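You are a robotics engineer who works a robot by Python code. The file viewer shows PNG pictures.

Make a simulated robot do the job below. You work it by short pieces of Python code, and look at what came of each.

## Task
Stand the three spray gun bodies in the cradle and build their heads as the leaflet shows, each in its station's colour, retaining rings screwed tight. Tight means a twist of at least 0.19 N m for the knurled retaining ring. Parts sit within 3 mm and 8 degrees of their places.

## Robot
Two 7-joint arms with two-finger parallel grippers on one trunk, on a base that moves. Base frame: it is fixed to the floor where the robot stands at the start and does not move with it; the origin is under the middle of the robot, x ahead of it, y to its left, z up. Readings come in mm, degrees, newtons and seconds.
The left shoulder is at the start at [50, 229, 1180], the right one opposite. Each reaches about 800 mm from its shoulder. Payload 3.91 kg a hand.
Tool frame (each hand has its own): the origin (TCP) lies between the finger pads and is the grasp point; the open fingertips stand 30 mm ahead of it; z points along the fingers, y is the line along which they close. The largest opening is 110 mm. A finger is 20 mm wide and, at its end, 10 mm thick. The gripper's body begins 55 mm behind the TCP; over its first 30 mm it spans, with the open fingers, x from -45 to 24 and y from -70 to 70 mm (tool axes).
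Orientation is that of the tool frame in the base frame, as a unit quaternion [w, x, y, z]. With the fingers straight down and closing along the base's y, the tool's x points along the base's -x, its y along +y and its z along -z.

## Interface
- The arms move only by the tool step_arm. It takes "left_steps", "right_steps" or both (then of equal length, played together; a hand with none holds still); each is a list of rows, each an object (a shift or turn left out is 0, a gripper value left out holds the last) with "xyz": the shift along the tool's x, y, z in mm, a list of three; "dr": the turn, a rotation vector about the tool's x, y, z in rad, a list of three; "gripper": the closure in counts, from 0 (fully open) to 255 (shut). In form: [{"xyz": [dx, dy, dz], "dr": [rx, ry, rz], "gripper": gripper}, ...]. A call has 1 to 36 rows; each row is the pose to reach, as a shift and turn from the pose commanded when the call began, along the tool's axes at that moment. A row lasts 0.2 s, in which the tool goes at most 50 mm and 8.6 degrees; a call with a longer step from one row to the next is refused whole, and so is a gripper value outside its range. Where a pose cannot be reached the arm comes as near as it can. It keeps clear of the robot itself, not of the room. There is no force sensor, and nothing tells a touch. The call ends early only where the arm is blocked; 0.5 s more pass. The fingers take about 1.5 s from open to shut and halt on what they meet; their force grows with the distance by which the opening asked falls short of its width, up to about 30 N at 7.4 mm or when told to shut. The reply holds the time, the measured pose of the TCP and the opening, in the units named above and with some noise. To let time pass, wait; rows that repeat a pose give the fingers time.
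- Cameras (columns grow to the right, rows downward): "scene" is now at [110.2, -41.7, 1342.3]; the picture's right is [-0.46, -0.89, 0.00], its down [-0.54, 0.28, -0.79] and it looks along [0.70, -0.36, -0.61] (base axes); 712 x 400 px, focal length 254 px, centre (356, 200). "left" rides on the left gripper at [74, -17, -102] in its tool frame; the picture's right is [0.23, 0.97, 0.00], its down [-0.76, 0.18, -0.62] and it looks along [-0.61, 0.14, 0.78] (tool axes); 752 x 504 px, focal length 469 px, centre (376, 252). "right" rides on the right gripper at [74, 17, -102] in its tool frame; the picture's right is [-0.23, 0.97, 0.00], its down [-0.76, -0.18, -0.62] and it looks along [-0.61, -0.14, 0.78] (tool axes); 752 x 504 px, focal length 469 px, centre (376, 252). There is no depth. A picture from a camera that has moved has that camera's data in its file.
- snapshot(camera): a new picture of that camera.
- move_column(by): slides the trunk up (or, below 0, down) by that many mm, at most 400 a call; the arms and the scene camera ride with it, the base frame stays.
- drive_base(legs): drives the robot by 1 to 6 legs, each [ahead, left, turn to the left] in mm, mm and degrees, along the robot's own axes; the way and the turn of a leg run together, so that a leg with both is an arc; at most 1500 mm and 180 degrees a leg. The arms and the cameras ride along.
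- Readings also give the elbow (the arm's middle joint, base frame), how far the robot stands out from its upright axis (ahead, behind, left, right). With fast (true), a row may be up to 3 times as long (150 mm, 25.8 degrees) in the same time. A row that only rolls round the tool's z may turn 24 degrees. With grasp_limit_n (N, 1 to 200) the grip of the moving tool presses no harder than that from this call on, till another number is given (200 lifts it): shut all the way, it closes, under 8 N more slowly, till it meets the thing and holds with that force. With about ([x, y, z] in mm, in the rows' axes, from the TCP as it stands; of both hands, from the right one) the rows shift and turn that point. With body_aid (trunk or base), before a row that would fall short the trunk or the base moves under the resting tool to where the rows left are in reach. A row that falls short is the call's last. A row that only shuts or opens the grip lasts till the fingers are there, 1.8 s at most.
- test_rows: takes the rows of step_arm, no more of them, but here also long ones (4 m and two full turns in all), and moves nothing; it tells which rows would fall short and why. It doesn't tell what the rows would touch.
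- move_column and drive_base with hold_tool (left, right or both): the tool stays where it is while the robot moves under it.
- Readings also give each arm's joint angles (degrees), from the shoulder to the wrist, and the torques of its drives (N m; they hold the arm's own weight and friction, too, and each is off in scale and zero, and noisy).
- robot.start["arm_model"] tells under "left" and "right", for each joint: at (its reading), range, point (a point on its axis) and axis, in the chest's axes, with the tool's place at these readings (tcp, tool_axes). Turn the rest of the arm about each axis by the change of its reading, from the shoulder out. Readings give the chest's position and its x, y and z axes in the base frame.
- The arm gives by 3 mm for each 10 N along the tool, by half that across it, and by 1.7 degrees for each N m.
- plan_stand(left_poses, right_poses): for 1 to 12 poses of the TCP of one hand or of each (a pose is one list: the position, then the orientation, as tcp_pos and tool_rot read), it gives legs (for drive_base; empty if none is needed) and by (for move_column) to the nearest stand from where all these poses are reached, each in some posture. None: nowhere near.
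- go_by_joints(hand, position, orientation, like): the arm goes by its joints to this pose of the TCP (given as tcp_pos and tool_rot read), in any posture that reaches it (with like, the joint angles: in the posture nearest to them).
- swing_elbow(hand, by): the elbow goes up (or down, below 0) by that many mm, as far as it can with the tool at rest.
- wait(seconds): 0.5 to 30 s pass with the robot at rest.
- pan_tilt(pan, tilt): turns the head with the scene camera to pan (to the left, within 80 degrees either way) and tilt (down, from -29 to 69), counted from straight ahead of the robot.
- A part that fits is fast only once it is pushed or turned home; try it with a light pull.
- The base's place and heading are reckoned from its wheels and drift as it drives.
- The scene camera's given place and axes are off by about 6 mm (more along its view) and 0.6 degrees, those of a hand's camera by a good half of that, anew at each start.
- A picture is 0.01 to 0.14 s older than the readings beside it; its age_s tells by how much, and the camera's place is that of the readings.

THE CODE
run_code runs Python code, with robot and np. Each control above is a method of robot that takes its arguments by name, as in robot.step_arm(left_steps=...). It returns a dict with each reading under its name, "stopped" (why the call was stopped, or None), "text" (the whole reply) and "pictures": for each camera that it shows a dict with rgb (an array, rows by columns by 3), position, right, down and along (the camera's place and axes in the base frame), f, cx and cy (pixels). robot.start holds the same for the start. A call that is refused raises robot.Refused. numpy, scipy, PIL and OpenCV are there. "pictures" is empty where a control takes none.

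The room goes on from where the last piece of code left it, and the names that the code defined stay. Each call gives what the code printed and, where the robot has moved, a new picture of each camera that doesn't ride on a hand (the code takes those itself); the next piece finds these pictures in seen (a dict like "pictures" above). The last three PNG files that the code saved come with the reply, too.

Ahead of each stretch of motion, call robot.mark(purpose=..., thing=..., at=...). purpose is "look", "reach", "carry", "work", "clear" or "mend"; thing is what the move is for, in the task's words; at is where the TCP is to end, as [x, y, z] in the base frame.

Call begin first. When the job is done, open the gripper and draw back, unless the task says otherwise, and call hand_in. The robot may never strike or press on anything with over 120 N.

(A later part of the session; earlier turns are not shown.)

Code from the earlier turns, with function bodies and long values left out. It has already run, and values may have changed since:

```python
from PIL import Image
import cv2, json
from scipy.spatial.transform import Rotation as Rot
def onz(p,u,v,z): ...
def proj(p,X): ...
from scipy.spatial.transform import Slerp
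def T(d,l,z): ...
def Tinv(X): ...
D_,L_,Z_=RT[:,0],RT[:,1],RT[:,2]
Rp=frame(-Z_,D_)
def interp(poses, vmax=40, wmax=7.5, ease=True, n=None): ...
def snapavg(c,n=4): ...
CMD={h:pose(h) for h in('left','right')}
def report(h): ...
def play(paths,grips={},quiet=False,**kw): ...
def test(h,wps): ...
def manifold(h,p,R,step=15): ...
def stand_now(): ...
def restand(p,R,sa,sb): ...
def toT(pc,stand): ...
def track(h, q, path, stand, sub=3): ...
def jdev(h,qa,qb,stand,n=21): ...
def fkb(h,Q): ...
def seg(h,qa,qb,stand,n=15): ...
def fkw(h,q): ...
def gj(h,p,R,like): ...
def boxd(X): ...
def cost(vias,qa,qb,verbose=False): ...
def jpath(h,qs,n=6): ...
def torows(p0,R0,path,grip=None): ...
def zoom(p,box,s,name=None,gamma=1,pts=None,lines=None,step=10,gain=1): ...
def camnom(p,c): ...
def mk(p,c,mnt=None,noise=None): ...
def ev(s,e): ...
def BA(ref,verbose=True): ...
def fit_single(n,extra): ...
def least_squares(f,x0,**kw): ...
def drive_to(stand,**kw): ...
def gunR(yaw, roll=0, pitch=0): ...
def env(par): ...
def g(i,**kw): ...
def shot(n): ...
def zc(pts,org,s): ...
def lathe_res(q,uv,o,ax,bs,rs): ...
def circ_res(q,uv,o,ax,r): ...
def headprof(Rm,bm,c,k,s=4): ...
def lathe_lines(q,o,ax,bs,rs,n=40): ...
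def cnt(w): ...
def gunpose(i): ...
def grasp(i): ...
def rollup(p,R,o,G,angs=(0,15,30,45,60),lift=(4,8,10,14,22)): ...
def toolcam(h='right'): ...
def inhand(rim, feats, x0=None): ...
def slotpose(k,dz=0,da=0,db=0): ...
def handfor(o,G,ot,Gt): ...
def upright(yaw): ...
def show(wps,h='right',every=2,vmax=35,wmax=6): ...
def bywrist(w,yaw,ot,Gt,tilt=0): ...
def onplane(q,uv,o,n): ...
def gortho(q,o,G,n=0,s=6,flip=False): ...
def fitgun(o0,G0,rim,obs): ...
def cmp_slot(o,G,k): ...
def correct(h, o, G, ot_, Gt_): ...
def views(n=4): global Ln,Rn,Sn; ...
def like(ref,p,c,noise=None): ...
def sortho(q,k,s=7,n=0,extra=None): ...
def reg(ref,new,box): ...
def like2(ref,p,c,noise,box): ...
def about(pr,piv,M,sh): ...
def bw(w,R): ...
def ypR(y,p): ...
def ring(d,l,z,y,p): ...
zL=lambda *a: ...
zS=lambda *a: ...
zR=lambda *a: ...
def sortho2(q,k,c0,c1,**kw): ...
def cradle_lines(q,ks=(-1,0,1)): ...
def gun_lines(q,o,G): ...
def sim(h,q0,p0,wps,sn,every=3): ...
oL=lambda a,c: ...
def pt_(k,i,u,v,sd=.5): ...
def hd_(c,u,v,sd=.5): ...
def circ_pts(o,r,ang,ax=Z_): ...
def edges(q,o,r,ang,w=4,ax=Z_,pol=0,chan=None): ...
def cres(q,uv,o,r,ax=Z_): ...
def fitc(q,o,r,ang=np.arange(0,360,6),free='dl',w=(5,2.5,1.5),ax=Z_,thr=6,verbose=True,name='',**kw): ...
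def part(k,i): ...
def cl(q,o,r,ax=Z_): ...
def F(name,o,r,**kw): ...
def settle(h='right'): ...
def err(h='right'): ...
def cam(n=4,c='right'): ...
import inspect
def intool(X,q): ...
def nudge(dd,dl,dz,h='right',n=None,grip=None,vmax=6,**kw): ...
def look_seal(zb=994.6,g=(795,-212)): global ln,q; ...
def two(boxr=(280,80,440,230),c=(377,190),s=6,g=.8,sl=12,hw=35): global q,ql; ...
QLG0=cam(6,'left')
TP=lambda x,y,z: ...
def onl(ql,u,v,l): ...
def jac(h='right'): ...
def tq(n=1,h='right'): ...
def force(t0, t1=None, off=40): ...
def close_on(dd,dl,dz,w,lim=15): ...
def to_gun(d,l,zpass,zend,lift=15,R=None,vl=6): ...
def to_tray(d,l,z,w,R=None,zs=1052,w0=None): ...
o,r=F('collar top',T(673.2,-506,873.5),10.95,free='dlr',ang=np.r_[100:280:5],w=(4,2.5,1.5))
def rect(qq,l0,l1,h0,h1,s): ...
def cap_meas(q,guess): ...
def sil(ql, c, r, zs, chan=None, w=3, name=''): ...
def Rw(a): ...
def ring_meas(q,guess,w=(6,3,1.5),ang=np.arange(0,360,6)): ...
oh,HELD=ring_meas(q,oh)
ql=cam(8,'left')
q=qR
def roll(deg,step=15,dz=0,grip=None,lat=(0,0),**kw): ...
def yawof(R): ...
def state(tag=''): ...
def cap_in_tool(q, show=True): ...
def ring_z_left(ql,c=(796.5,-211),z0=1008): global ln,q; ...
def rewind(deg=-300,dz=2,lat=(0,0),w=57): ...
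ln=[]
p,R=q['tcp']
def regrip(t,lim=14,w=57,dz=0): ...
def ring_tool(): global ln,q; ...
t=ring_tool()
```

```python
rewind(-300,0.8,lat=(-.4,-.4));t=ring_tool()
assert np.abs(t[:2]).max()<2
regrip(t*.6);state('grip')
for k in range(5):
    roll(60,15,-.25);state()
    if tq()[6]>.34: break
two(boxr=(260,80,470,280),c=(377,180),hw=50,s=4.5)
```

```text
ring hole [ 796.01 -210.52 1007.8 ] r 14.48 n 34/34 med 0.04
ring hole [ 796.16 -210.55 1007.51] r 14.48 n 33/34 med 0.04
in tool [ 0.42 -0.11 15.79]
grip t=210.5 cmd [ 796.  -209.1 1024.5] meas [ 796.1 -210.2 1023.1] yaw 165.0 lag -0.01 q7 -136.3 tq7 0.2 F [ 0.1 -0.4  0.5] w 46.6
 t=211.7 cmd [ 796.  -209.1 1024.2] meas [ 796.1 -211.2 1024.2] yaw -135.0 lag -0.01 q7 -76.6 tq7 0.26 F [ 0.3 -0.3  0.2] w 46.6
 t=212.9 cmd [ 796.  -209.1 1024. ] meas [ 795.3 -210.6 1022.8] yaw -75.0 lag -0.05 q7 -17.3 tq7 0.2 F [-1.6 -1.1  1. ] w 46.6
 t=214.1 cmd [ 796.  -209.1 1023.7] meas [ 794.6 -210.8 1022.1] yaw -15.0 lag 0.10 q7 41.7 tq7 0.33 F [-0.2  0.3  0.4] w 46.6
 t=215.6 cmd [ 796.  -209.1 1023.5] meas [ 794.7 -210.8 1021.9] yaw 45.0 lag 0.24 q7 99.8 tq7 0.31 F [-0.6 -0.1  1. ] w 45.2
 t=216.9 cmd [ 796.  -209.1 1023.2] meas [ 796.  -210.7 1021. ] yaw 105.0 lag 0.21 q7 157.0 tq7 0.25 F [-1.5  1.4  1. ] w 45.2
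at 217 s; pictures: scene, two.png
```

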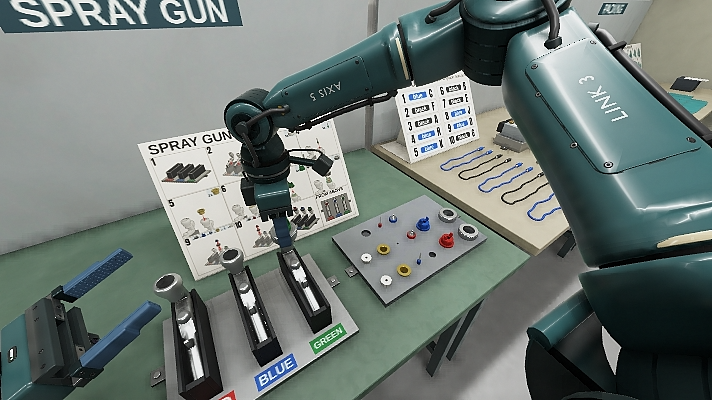

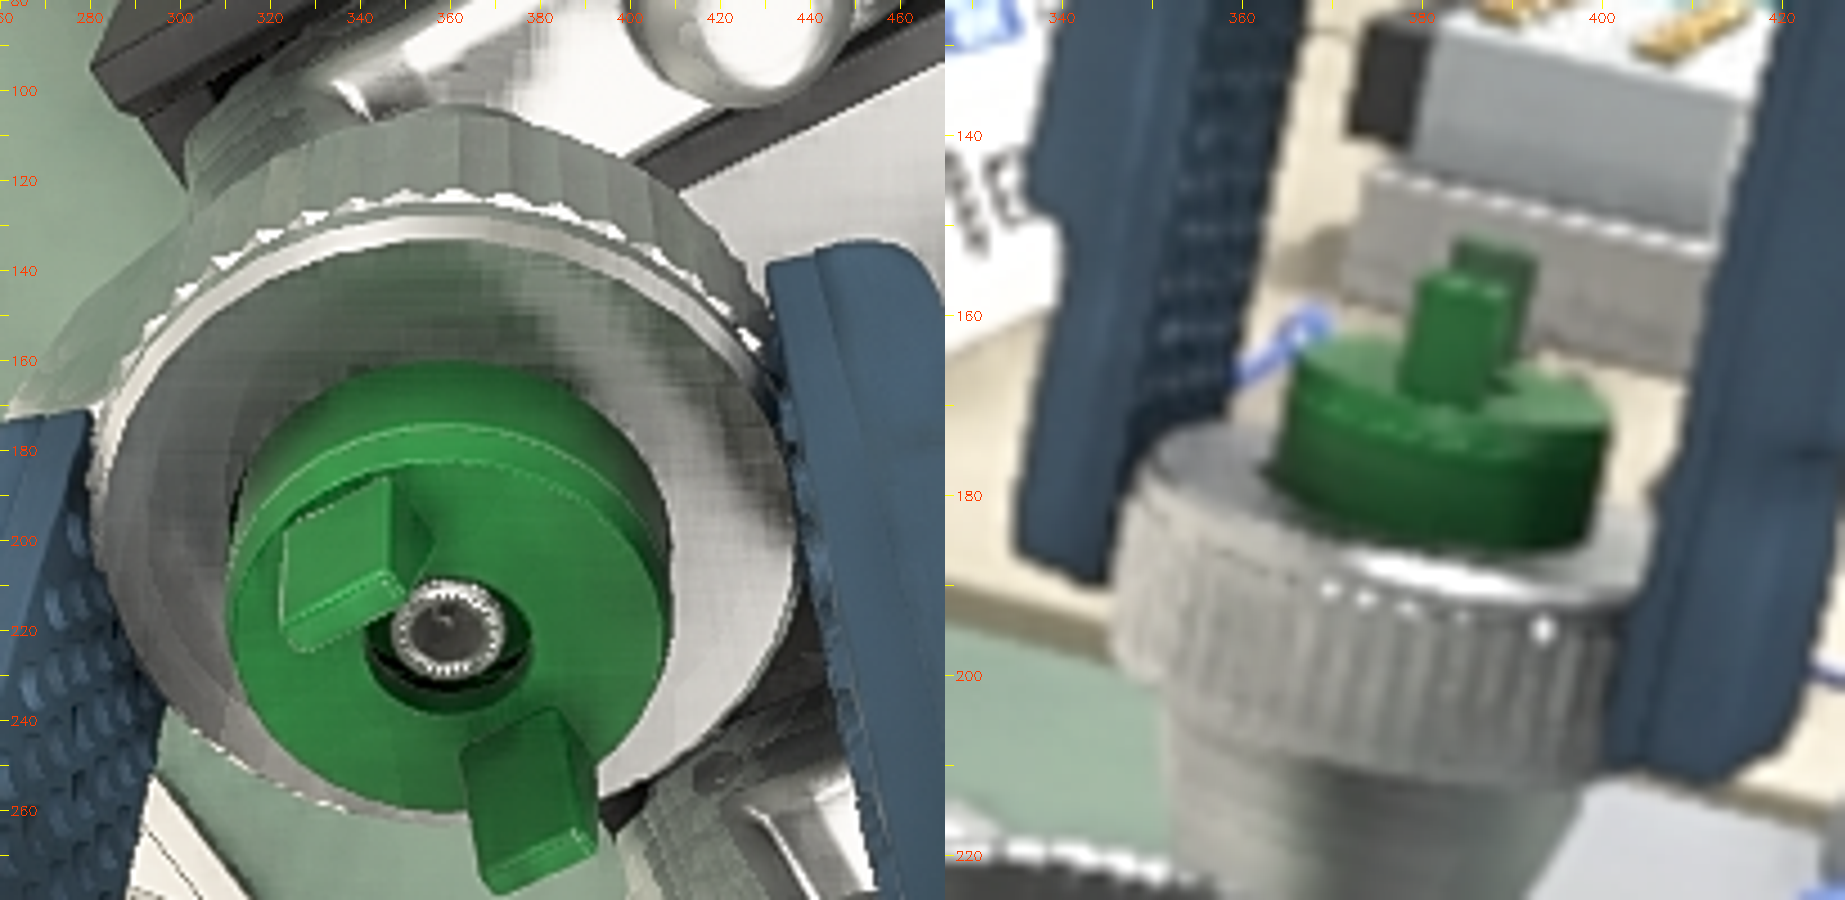

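```python
vals=[]
for i in range(8):
    r=robot.snapshot(camera='right');vals.append((r['time'],r.get('right_joint torques'),r.get('right_tool_rot')))
for v in vals: print(v)
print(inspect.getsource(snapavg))
q=cam(6);ln=[];p,R=q['tcp']
oh,t=ring_meas(q,p+R@np.array([0,-.25,15.5]),w=(6,3,1.5),ang=np.r_[-85:85:5]-yawof(R))
zoom(q,(260,80,470,290),6,'r.png',lines=ln[1:])
```

```text
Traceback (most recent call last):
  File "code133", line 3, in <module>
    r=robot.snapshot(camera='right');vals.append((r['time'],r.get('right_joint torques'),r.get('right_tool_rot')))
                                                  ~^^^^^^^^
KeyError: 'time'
at 217 s; pictures: none, as the robot has not moved
```

```python
print(r.keys(), r.get('text'))
q=cam(6);ln=[];p,R=q['tcp']
oh,t=ring_meas(q,p+R@np.array([0,-.25,15.5]),w=(6,3,1.5),ang=np.r_[-85:85:5]-yawof(R))
ct,_=F('cap top',oh+11*Z_,13.08,free='z',ang=np.r_[150:215:3]-yawof(R),w=(8,4,2,1.5));print('cap top above ring top',(ct-oh)[2])
ch,_=F('cap hole',ct,5.2,free='dl',ang=np.r_[60:250:5]-yawof(R),pol=1,w=(3,2,1.5));print(intool(ch,q))
zoom(q,(280,130,440,290),7,'r.png',lines=ln[1:])
```

```text
dict_keys(['stopped', 'text', 'taken', 'pictures']) taken
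ring hole [ 796.25 -210.76 1005.5 ] r 14.48 n 24/34 med 0.06
ring hole [ 796.04 -211.09 1006.36] r 14.48 n 23/34 med 0.04
in tool [ 0.28 -0.11 14.64]
cap top [ 796.04 -211.09 1016.15] r 13.08 n 9/22 med 0.05
cap top above ring top 9.789648382230212
cap hole [ 795.81 -211.11 1016.15] r 5.20 n 38/38 med 0.04
[0.38 0.07 4.85]
at 217 s; pictures: r.png
```

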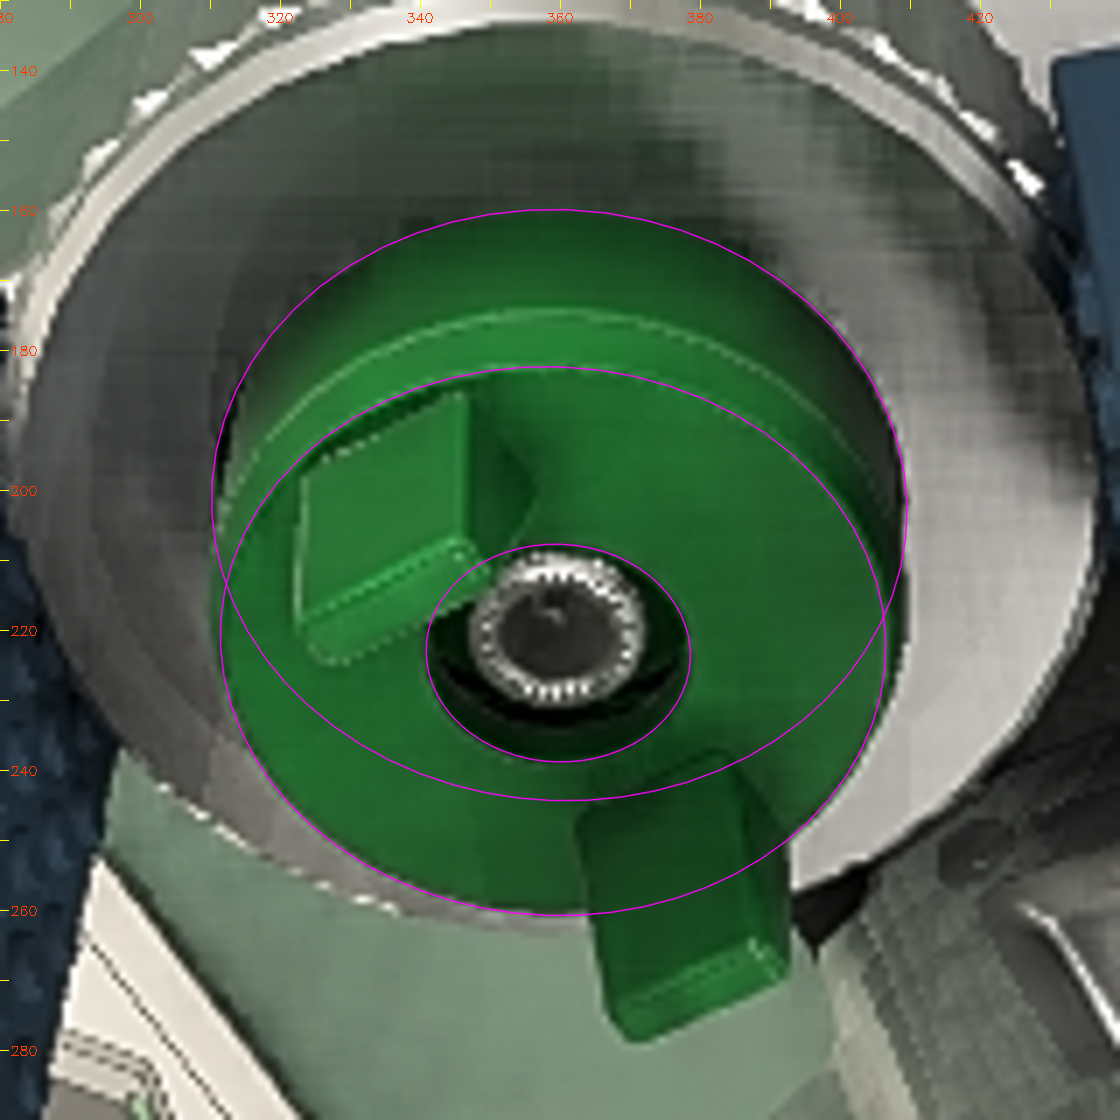

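```python
def knurl(q,t=None):
    # unwrapped strip of the ring's side wall, in the tool frame
    p,R=q['tcp'];t=np.array([.3,-.25,14.7]) if t is None else t
    a=np.radians(np.arange(-50,50,.125));zs=np.arange(0,16,.125)
    X=np.stack([t[0]+23.6*np.cos(a)[None]+0*zs[:,None],t[1]+23.6*np.sin(a)[None]+0*zs[:,None],t[2]+zs[:,None]+0*a[None]],-1)
    uv=proj(q,p+X@R.T).astype(np.float32)
    return cv2.remap(q['rgb'],uv[...,0]-.5,uv[...,1]-.5,cv2.INTER_CUBIC)
K=[knurl(q)]
play({'right':[CMD['right']]},{'right':255},grasp_limit_n=200,quiet=True);state('full grip');K.append(knurl(cam(3)))
for k in range(3):
    roll(3.5,15,0);state();K.append(knurl(cam(3)))
    if tq()[6]>.5: break
Image.fromarray(np.vstack(K)).resize((1600,len(K)*256)).save('two.png')
```

```text
full grip t=217.4 cmd [ 796.  -209.1 1023.2] meas [ 796.2 -211.  1021. ] yaw 105.0 lag 0.21 q7 156.8 tq7 0.27 F [-2.2  0.6  2. ] w 44.7
 t=217.9 cmd [ 796.  -209.1 1023.2] meas [ 795.9 -211.  1021. ] yaw 108.5 lag 1.66 q7 159.0 tq7 0.79 F [-0.9 -0.   2.2] w 45.2
at 218 s; pictures: scene, two.png
```

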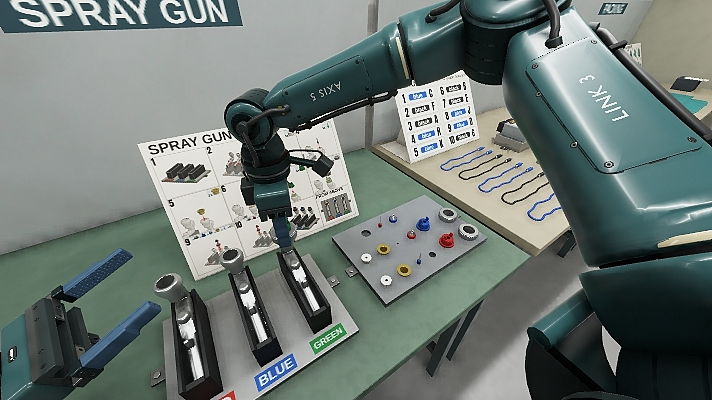

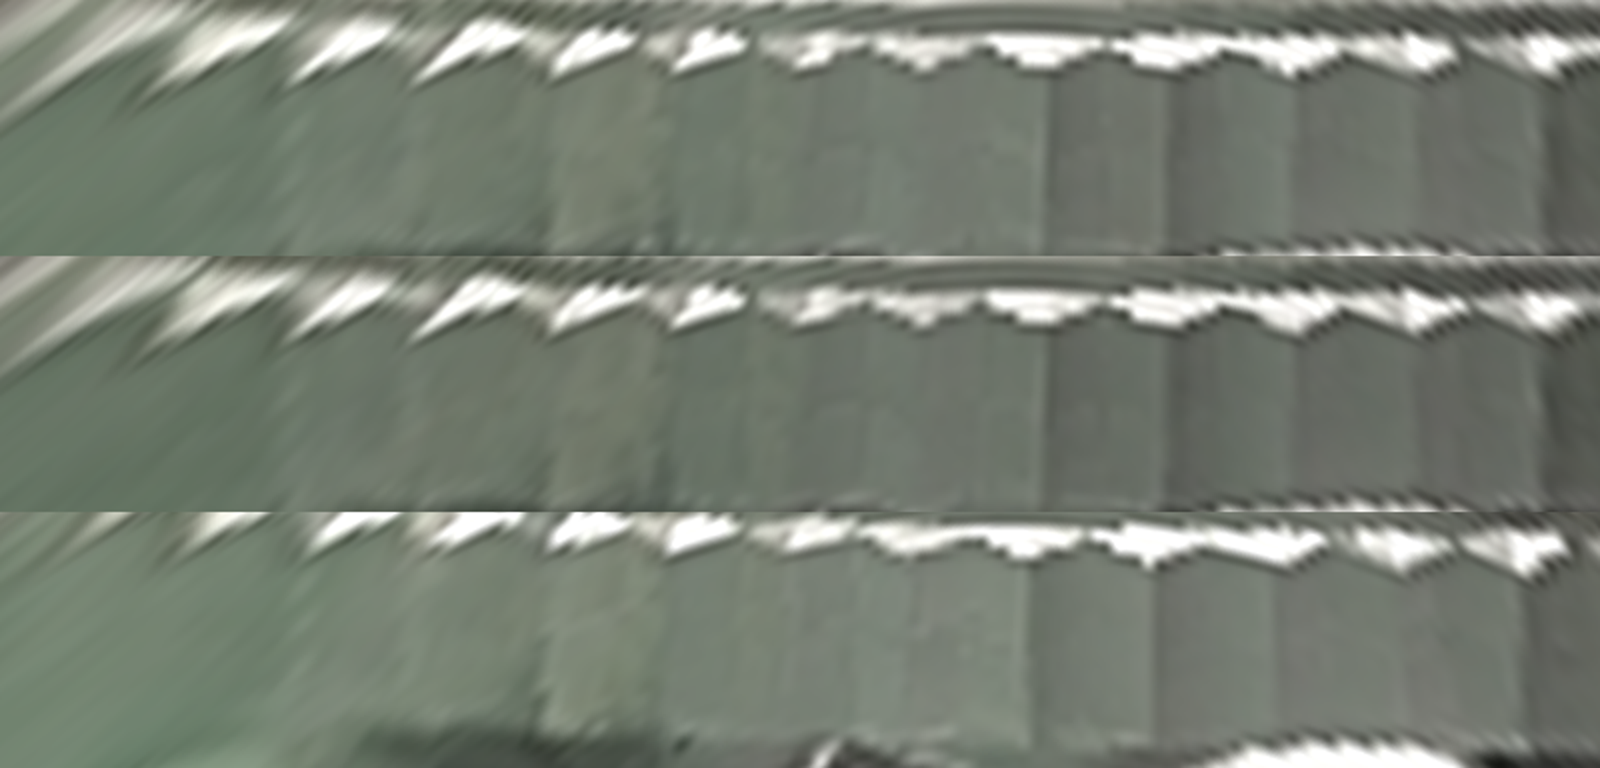

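```python
robot.mark(purpose='clear',thing='retaining ring of the green gun',at=[float(x) for x in T(796,-209,1064)])
play({'right':[CMD['right']]},{'right':cnt(58)},quiet=True);state()
two(boxr=(280,130,440,290),c=(380,180),hw=45,s=6,g=.7)
```

```text
t=218.4 cmd [ 796.  -209.1 1023.2] meas [ 796.3 -210.  1022. ] yaw 108.5 lag 0.12 q7 160.2 tq7 0.24 F [-1.   0.4  1.9] w 58.2
at 218 s; pictures: scene, two.png
```

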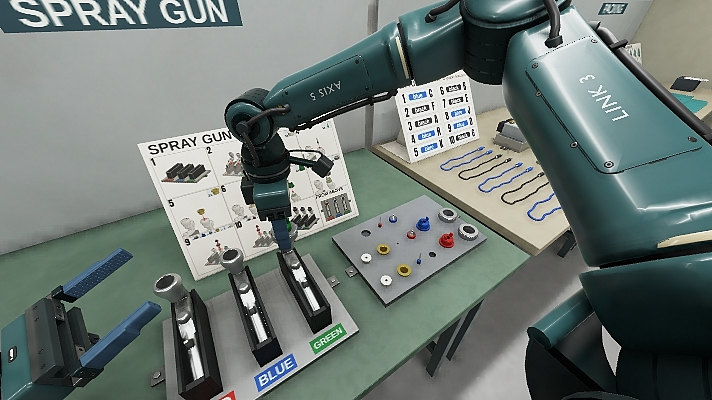

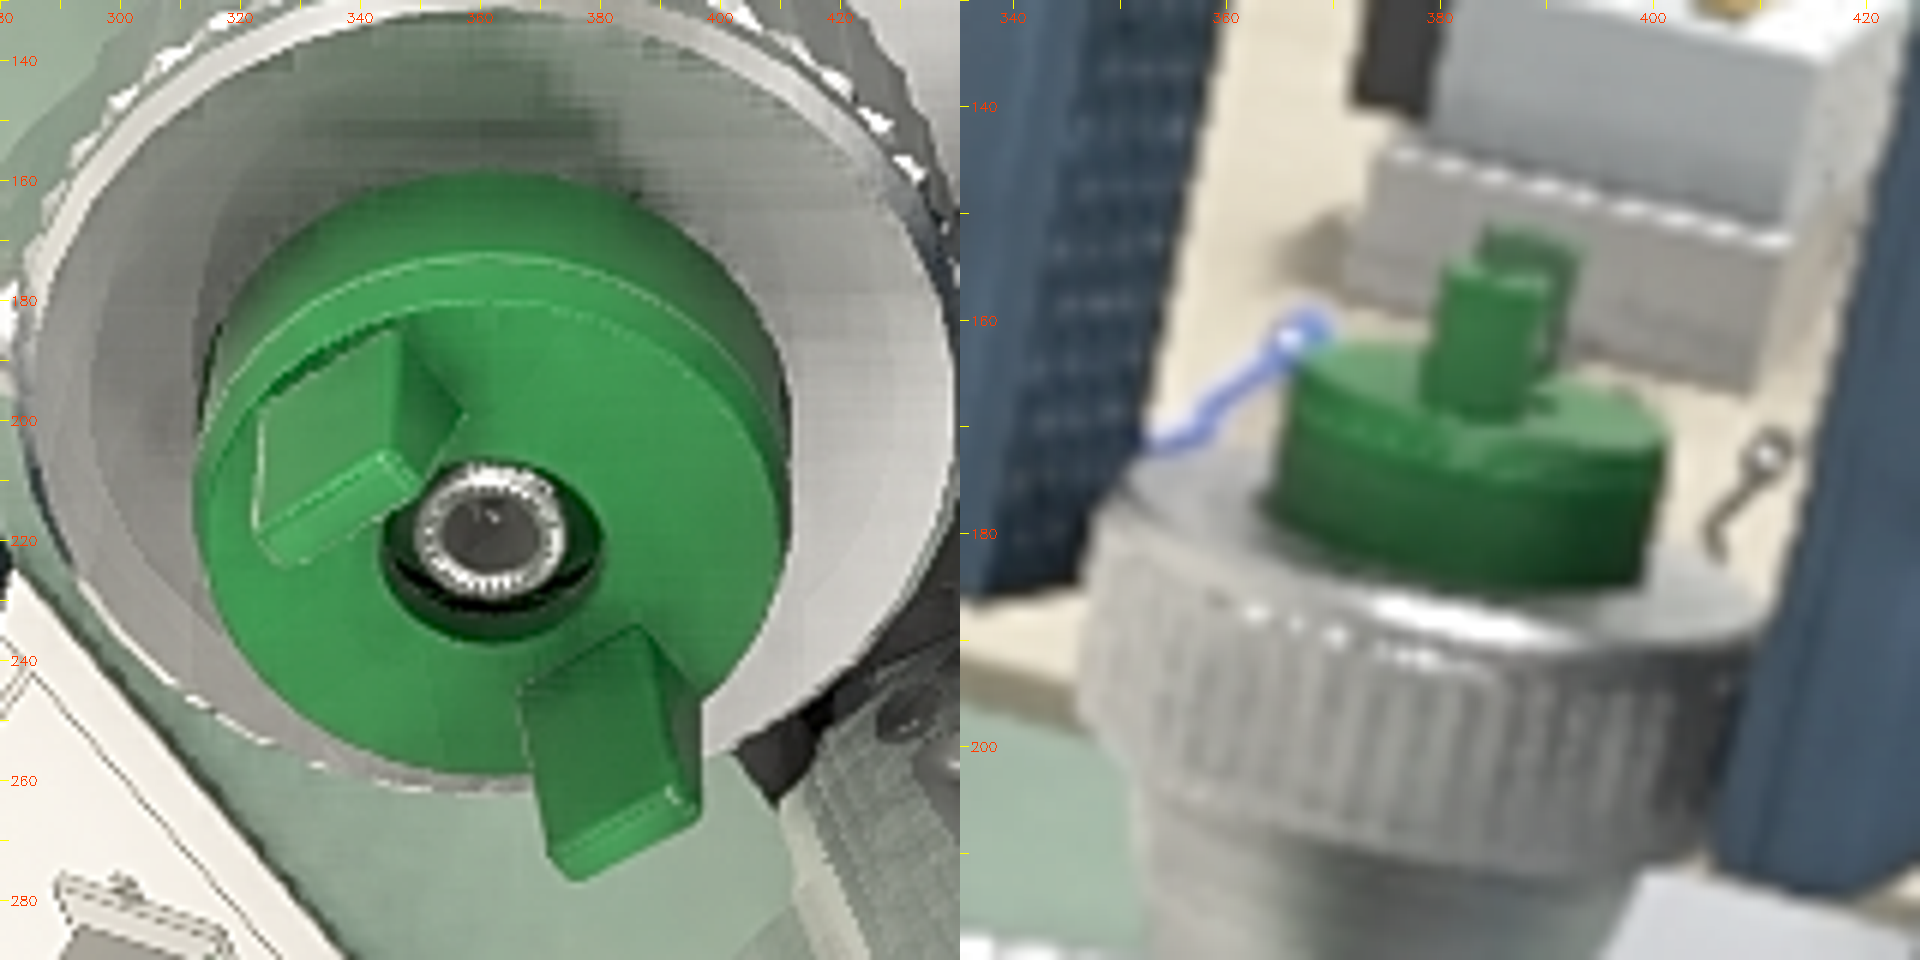

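```python
def horn_yaw(q,A,B,z):
    a=np.mean([Tinv(onz(q,*u,z)) for u in A],0);b=np.mean([Tinv(onz(q,*u,z)) for u in B],0)
    v=a-b
    if v[1]<0:v=-v
    y=np.degrees(np.arctan2(-v[0],v[1]));print('mid',(a+b)/2,'span %.1f'%np.linalg.norm(v),'yaw %.1f (ccw from above)'%y);return y
A=[(322.3,218.3),(344.5,205.7),(350,212.5),(327,224.7)];B=[(371.5,272),(392,261),(396.8,266.3),(375.7,277.5)]
horn_yaw(q,A,B,1022+5.2)
Image.fromarray(q['rgb']).resize((1504,1008),Image.BICUBIC).save('r.png')
L_now=cam(6,'left');zoom(L_now,(230,130,540,370),5,'l.png',gamma=.8)
```

```text
mid [ 795.18 -210.72 1027.2 ] span 21.2 yaw 3.4 (ccw from above)
at 218 s; pictures: r.png, l.png
```

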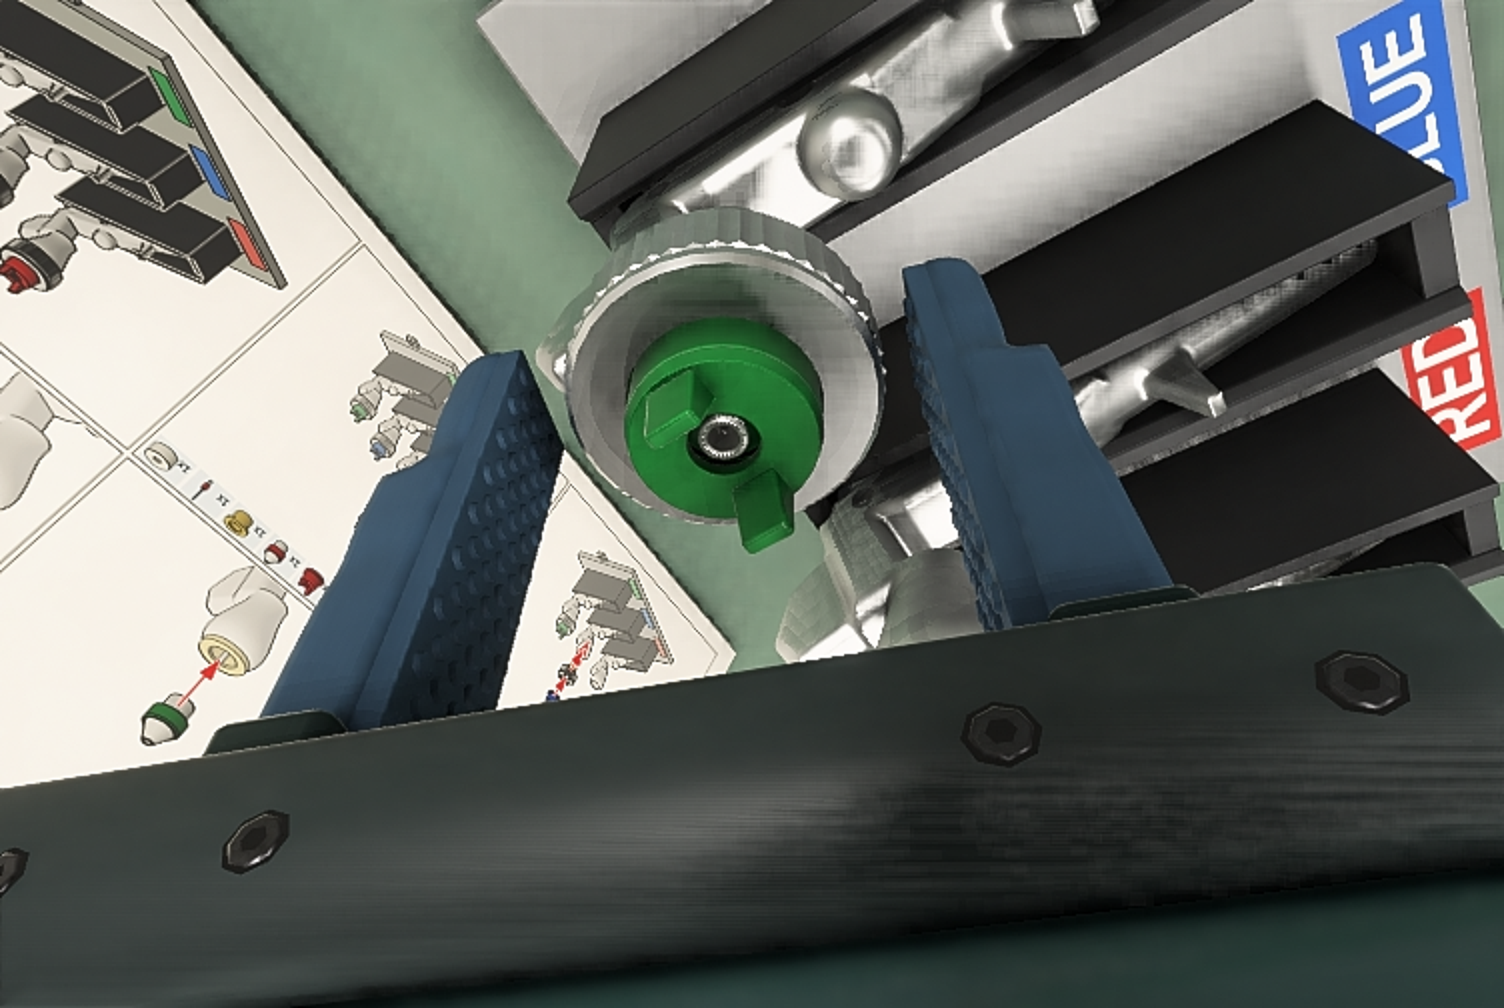

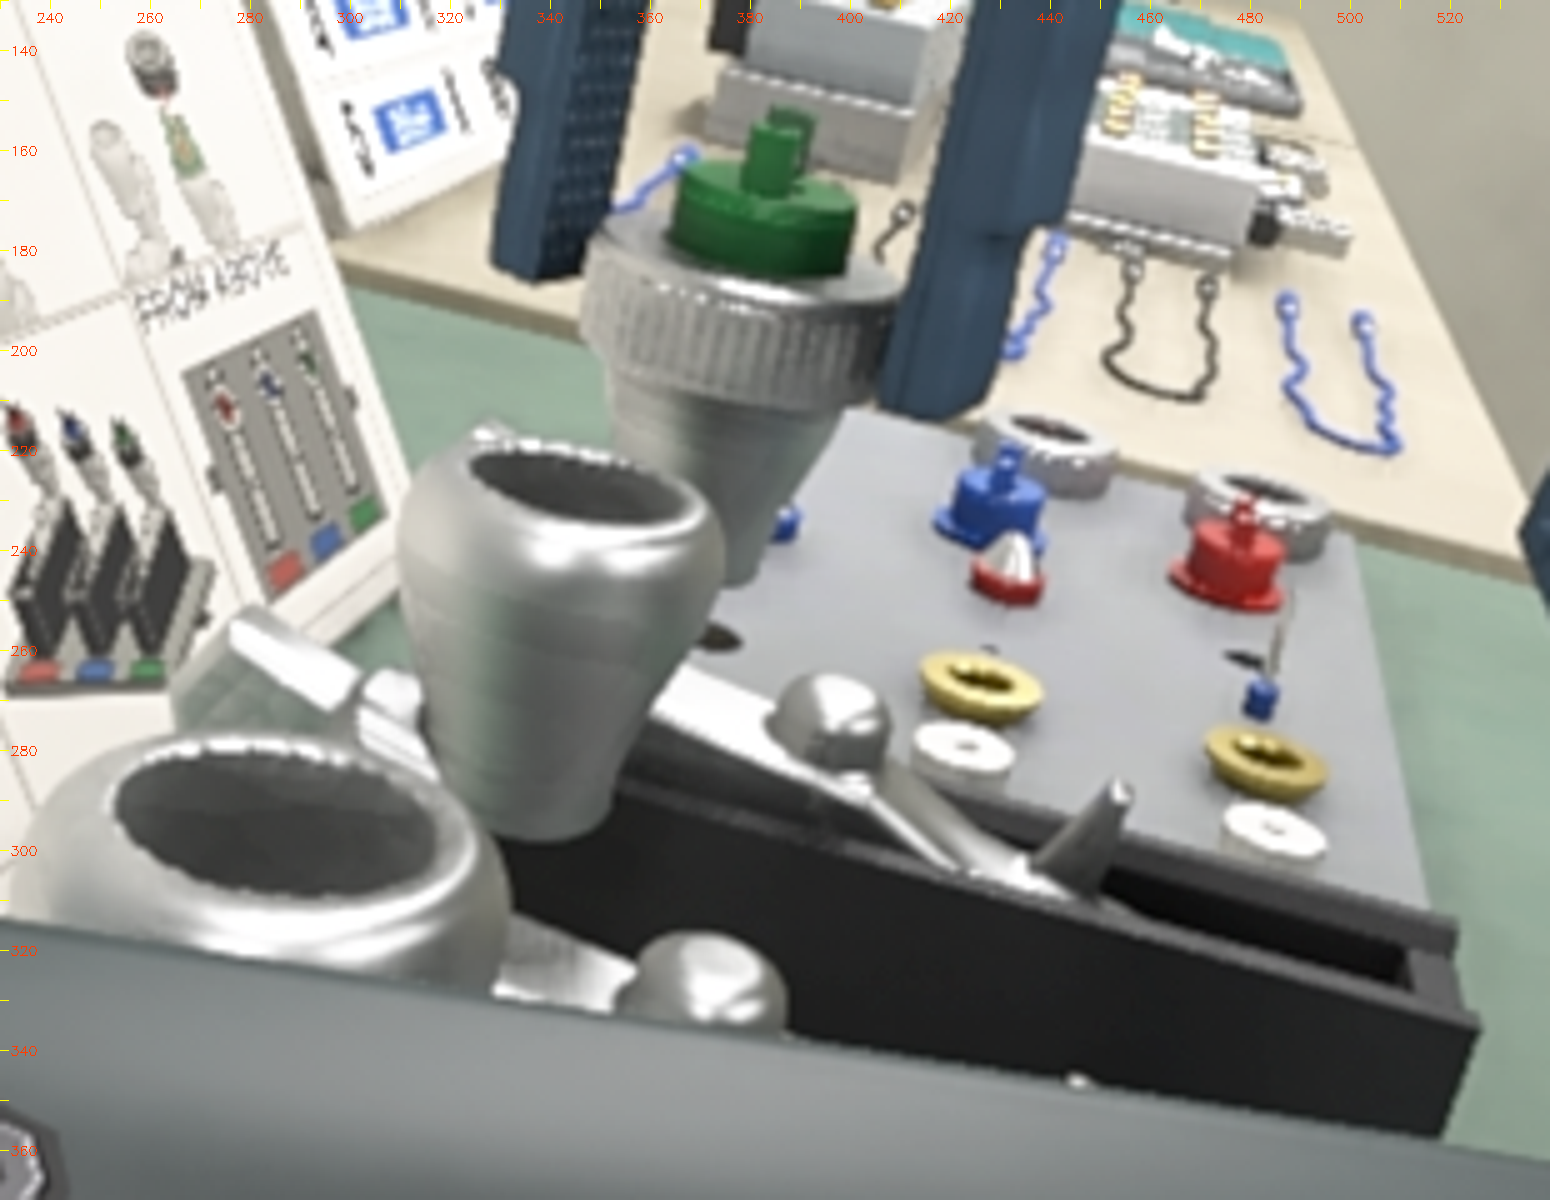

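```python
q=L_now;ln=[]
F('blue bore',T(795.5,-116,994.6),12.3,free='dz',pol=1,w=(3,2,1.5))
F('red bore',T(794.5,-21,994.6),12.3,free='dz',pol=1,w=(4,2,1.5))
sil(q,(796,-116),18.5,np.arange(984,991,1.5),name='blue head',w=2)
q=QLG0;F('green bore earlier',T(796,-211,994.6),12.3,free='dz',pol=1,w=(3,2,1.5)) if False else None
q=shot('L12');
for nm,c in dict(g=(796,-211),b=(795.5,-116),r=(794.5,-21)).items(): F('L12 '+nm,T(*c,994.6),12.3,free='dz',pol=1,w=(4,2,1.5))
wps=[(T(796,-209,1064),Rw(108.5)),(T(795.6,-114.6,1064),Rw(100)),(T(795.6,-114.6,1022),Rw(100)),(T(795.6,-114.6,1022),Rw(0)),(T(795.6,-114.6,1022),Rw(-100)),(T(795.6,-114.6,1022),Rw(-195))]
print(test('right',wps))
```

```text
blue bore [ 795.4  -116.    994.07] r 12.30 n 42/60 med 0.16
red bore [794.39 -21.   993.71] r 12.30 n 39/60 med 0.19
blue head d 796.18 r 18.83 [ 0.28 -0.04  0.59  0.18  0.03]
L12 g [ 795.4 -211.   994.9] r 12.30 n 36/60 med 0.20
L12 b [ 795.04 -116.    994.37] r 12.30 n 41/60 med 0.18
L12 r [793.77 -21.   994.1 ] r 12.30 n 40/60 med 0.14
every row is in reach
at 218 s; pictures: scene
```

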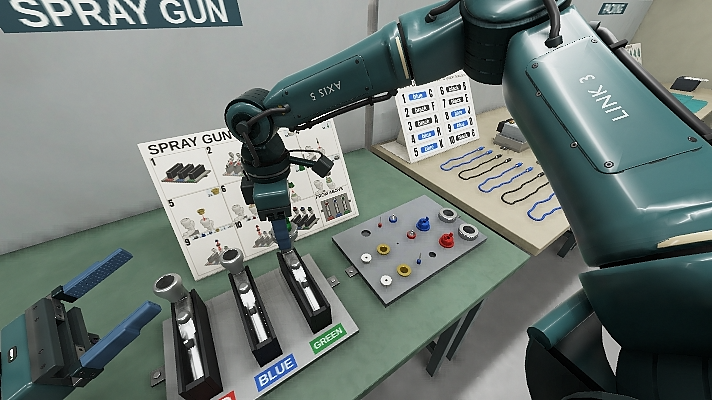

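```python
robot.mark(purpose='reach',thing='white seal for the blue gun',at=[float(x) for x in T(745.5,-365.8,900)])
to_tray(745.3,-364.0,900.2,34,zs=1064)
settle();report('right')
def seal_meas(q,guess):
    o,r=F('seal',guess,11.55,free='dl',ang=np.r_[-50:50:5,130:230:5],w=(7,3,1.5))
    h,_=F('hole',o-1.1*Z_,2.6,free='dl',w=(3,2,1.5),pol=1)
    t=intool(o,q);print('in tool',t,intool(h,q));return o,t
q=cam();ln=[];o,t=seal_meas(q,part('seal',1))
zoom(q,(260,90,470,260),5,'r.png',lines=ln)
```

```text
right t=223.9 T [ 742.98 -365.84  899.  ] meas-cmd [-2.32 -1.84 -1.2 ] [-0.02  0.11 -0.  ] w 33.8 q [102.6, 48.7, -122.8, 104.8, -87.5, 65.5, 47.6] tq [12.34, -0.23, 5.32, -0.89, -0.05, 0.0, 0.19] elb [ 545.66 -552.98 1211.1 ] chest 1175.1
seal [ 745.21 -365.54  874.33] r 11.55 n 37/40 med 0.05
hole [ 745.33 -366.04  873.23] r 2.60 n 29/60 med 0.12
in tool [ 2.27 -0.3  24.66] [ 2.4   0.19 25.76]
at 224 s; pictures: scene, r.png
```

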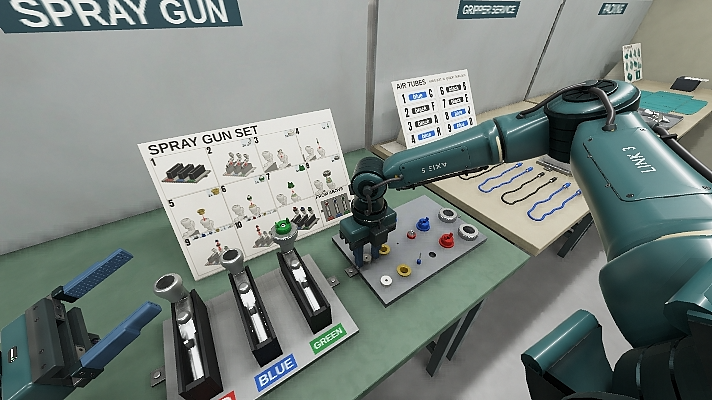

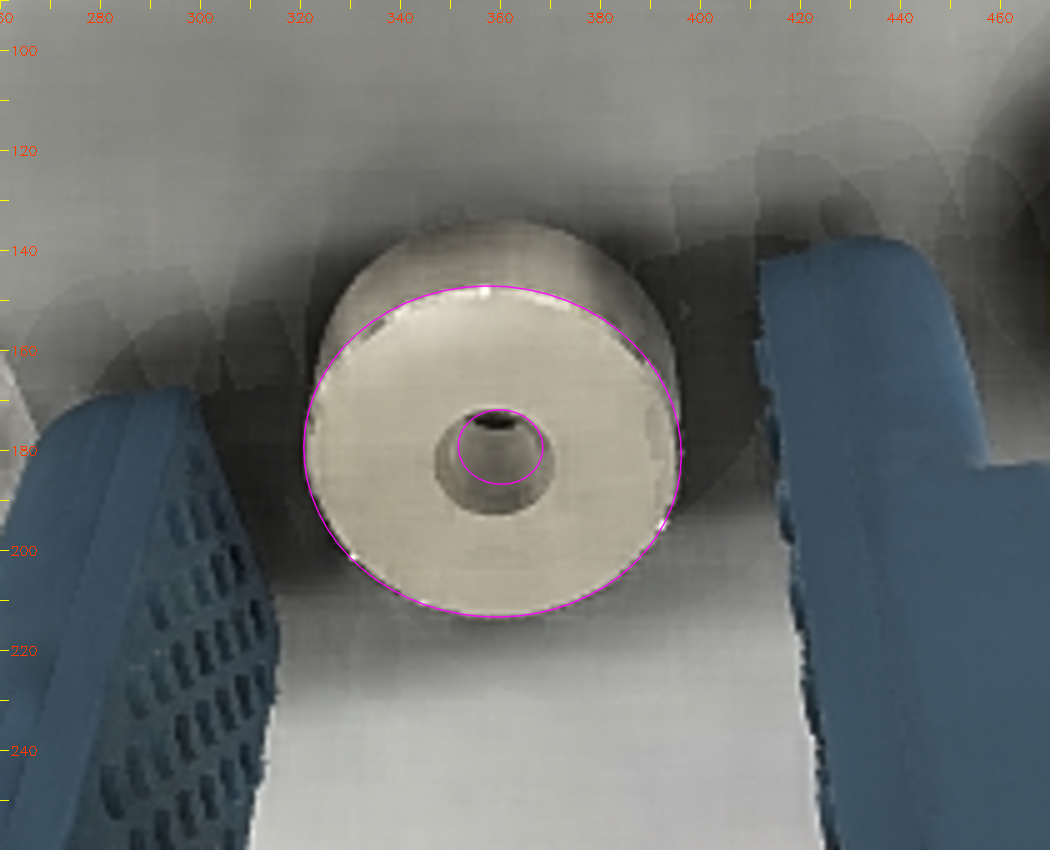

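```python
def to_gun2(d,l,below,ztop,zend,lift=15,R=None,vl=6,dz_clear=9):
    # below: how far the load hangs under the TCP; ztop: top of what stands on the target gun
    R=Rp if R is None else R
    c=Tinv(CMD['right'][0]);R0=CMD['right'][1]
    sl=Slerp([0,1],Rot.from_matrix([R0,R]));Ri=lambda t:sl(t).as_matrix()
    zover=1026+max(below,31)+dz_clear;zloc=max(ztop+max(below,31)+dz_clear,zend+8)
    path=interp([CMD['right'],(T(c[0],c[1],c[2]+lift),R0)],vl,ease=False)
    z1=max(c[2]+lift+22,zover-120)
    f=lambda ll:c[0]+(d-c[0])*(ll-c[1])/(l-c[1])
    l2=min(c[1]+.45*(-275-c[1]),-312)
    wps=[(T(c[0],c[1]+1,z1),R0),(T(f(l2),l2,zover-34),Ri(.35)),(T(f(-266),-266,zover+1),Ri(.6)),(T(f(l-52),l-52,zover+2),Ri(.88)),(T(d,l-4,max(zloc+1,zover-24)),R),(T(d,l,max(zloc-7,zend)),R)]
    path+=interp([path[-1]]+wps,38)
    zl=Tinv(path[-1][0])[2]
    if zl-zend>1: path+=interp([path[-1],(T(d,l,zend),R)],7,ease=False)
    return play({'right':path},quiet=True)
close_on(1.5,0,0,34,15)
q=cam();ln=[];o,HELD=seal_meas(q,o)
BL=np.array([795.2,-114.6])
robot.mark(purpose='carry',thing='white seal to the blue gun',at=[float(x) for x in T(BL[0],BL[1],1026)])
to_gun2(BL[0]-HELD[0],BL[1]-.25,34,995,1038,lift=8,vl=8)
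settle();report('right');TQG=tq()
two(c=(348,215),hw=50)
```

```text
right t=225.2 T [ 746.11 -365.71  898.1 ] meas-cmd [-0.69 -1.71 -2.1 ] [-0.02  0.11 -0.  ] w 22.2 q [102.5, 48.4, -122.7, 104.3, -87.3, 65.6, 47.3] tq [12.07, -0.46, 5.32, -0.93, -0.04, -0.02, 0.19] elb [ 545.68 -552.12 1209.9 ] chest 1175.1
seal [ 746.5  -365.57  874.33] r 11.55 n 33/40 med 0.08
hole [ 746.62 -364.82  873.23] r 2.60 n 32/60 med 0.15
in tool [ 0.43 -0.15 23.77] [ 0.55 -0.9  24.87]
right t=228.9 T [ 795.6  -115.05 1037.9 ] meas-cmd [ 0.83 -0.2  -0.1 ] [-0.02  0.11 -0.  ] w 22.2 q [110.2, 8.8, -107.9, 81.9, -67.7, 79.2, 62.2] tq [14.39, 2.35, 5.26, -2.4, -0.06, -0.01, 0.2] elb [ 641.37 -368.68 1274.7 ] chest 1174.9
at 229 s; pictures: scene, two.png
```

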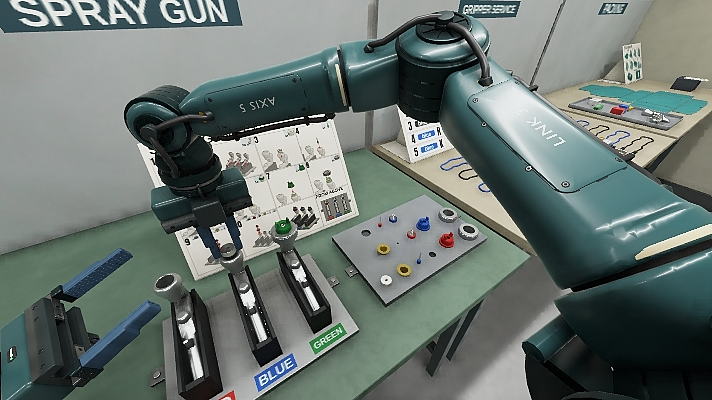

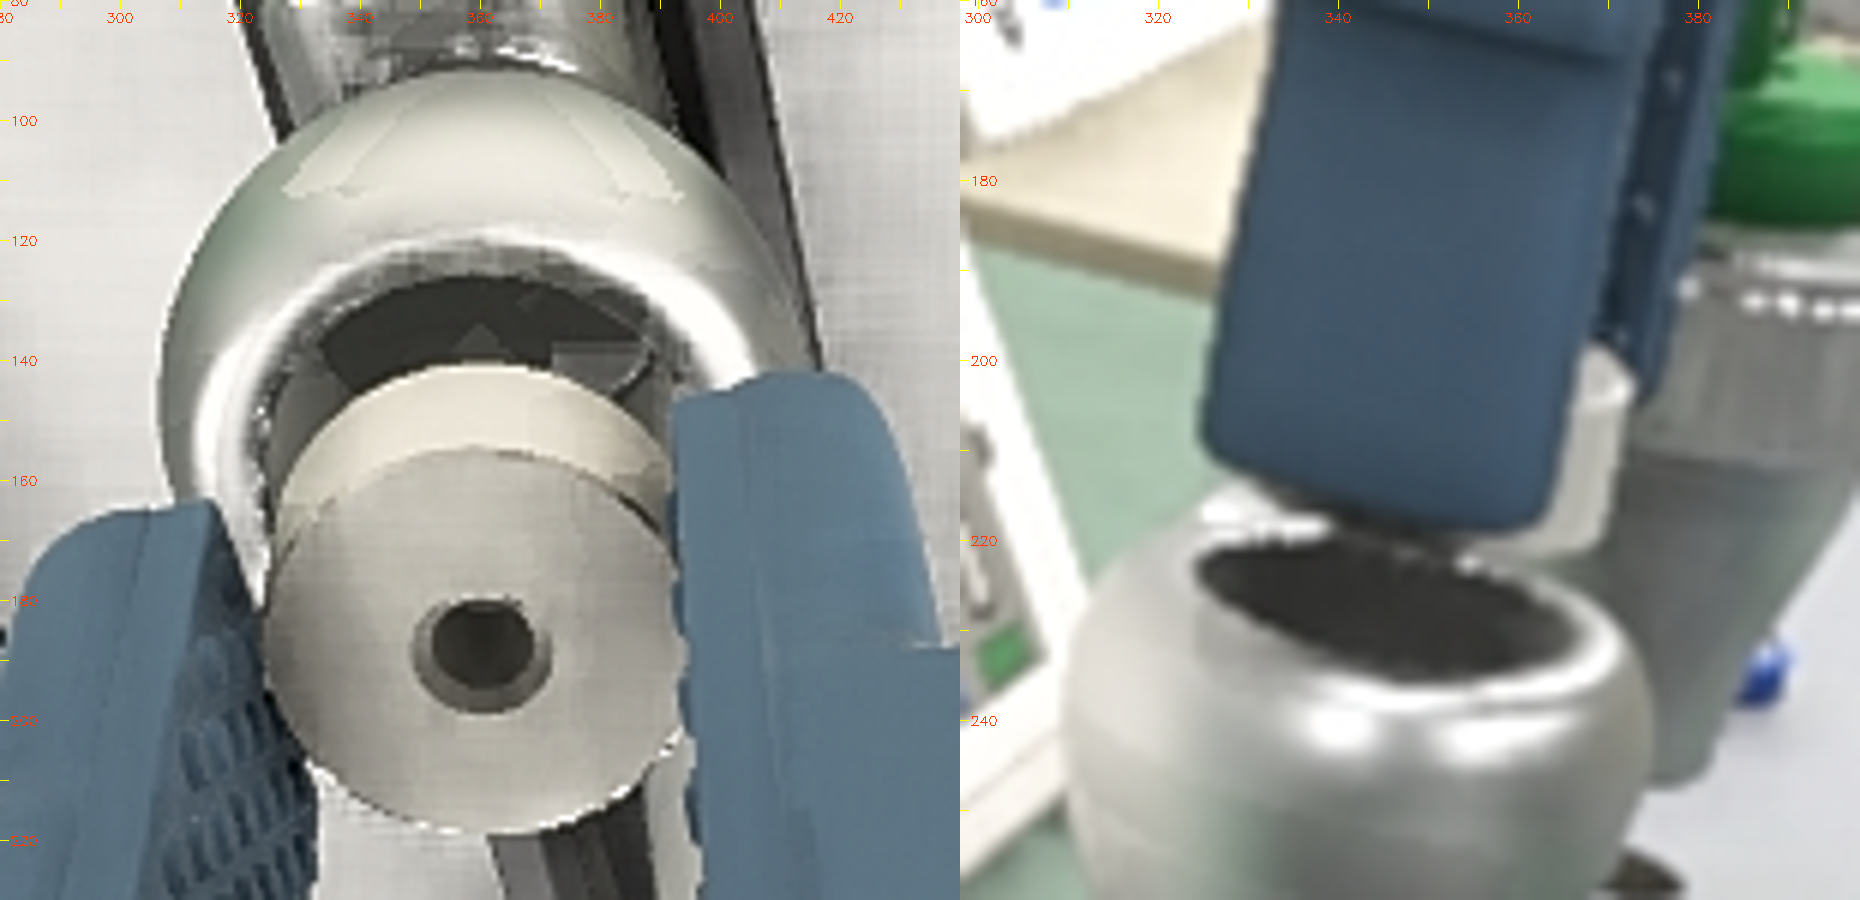

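```python
qR=q;q=ql;ln=[];LB=-115.5
bl,_=F('bore L',T(795.5,LB,994.4),12.3,free='dz',pol=1,w=(3,2,1.5),ang=np.r_[0:200:5,320:360:5])
e=onl(ql,370.4,215,LB-2.3);print('seal right edge',Tinv(e),'-> centre d',Tinv(e)[0]+11.55*.98)
sbL,_=F('seal bottom L',T(795.5,LB,1003),11.4,free='z',ang=np.r_[125:175:4],w=(3,2,1.5))
zoom(q,(310,185,390,250),12,'l.png',lines=ln)
q=qR;ln=[];p,R=q['tcp'];sp=p+R@HELD
o,t=seal_meas(q,sp)
gap=(sbL-bl)[2];print('gap',gap)
b,_=F('bore',T(796,-115,sp[2]-8.7-gap),12.4,free='dl',ang=np.r_[-62:88:3],pol=1,w=(5,2.5,1.5))
print('need',Tinv(b-o))
zoom(q,(290,90,430,230),6,'r.png',lines=ln)
```

```text
bore L [ 795.48 -115.5   994.28] r 12.30 n 35/48 med 0.13
seal right edge [ 783.49 -117.8  1004.14] -> centre d 794.8114346539558
seal bottom L [ 795.5  -115.5  1002.87] r 11.40 n 3/13 med 0.45
seal [ 795.94 -114.96 1014.13] r 11.55 n 29/40 med 0.09
hole [ 795.71 -114.83 1013.03] r 2.60 n 57/60 med 0.05
in tool [ 0.38 -0.09 23.77] [ 0.16 -0.22 24.87]
gap 8.59776475918602
bore [ 796.44 -114.52  996.83] r 12.40 n 38/50 med 0.09
need [  0.51   0.44 -17.3 ]
at 229 s; pictures: l.png, r.png
```

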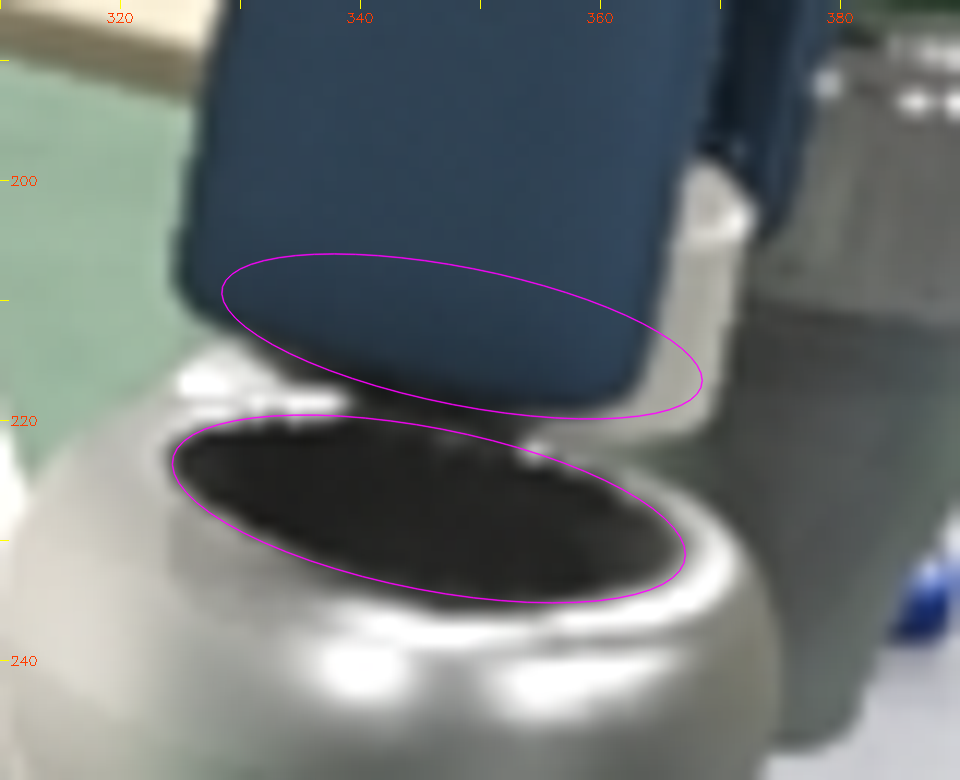

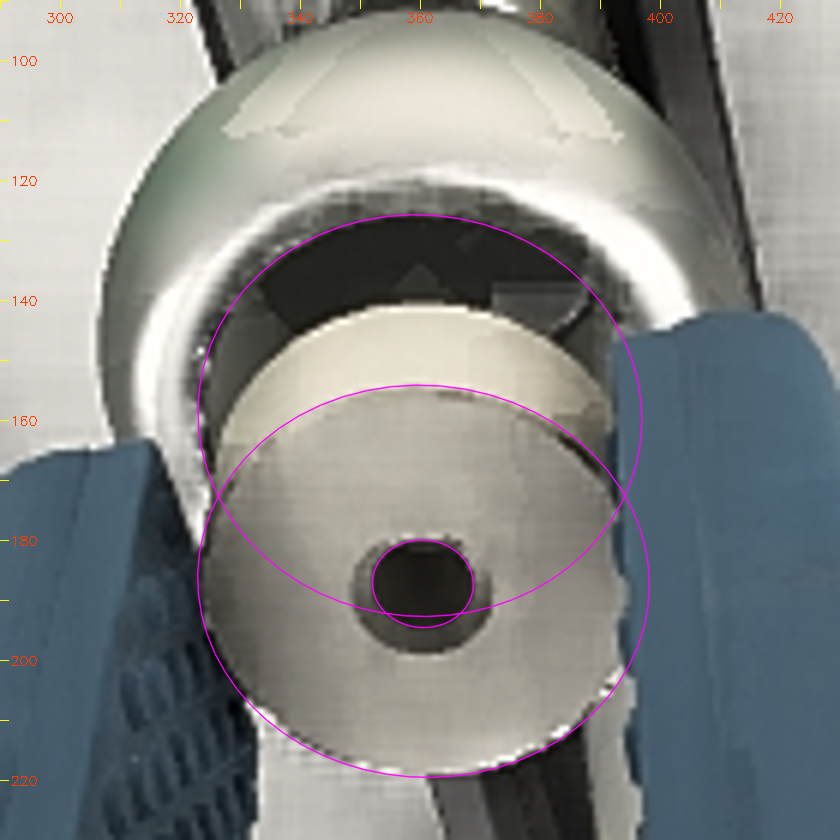

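```python
p,R=CMD['right']
path=interp([(p,R),(p+T(.6,.3,-4),R),(p+T(.6,.3,-10.3),R)],3,ease=False)
play({'right':path},quiet=True);report('right');print(force(TQG))
two(c=(348,220),hw=50)
```

```text
right t=230.1 T [ 794.93 -114.32 1027.7 ] meas-cmd [-0.44  0.23 -0.  ] [ 0.  0. -0.] w 22.2 q [109.3, 8.7, -108.5, 82.1, -68.5, 78.3, 62.5] tq [13.84, 1.6, 5.24, -2.51, 0.05, 0.09, 0.15] elb [ 644.11 -370.8  1269.9 ] chest 1174.9
[0.5 0.1 0.2]
at 230 s; pictures: scene, two.png
```

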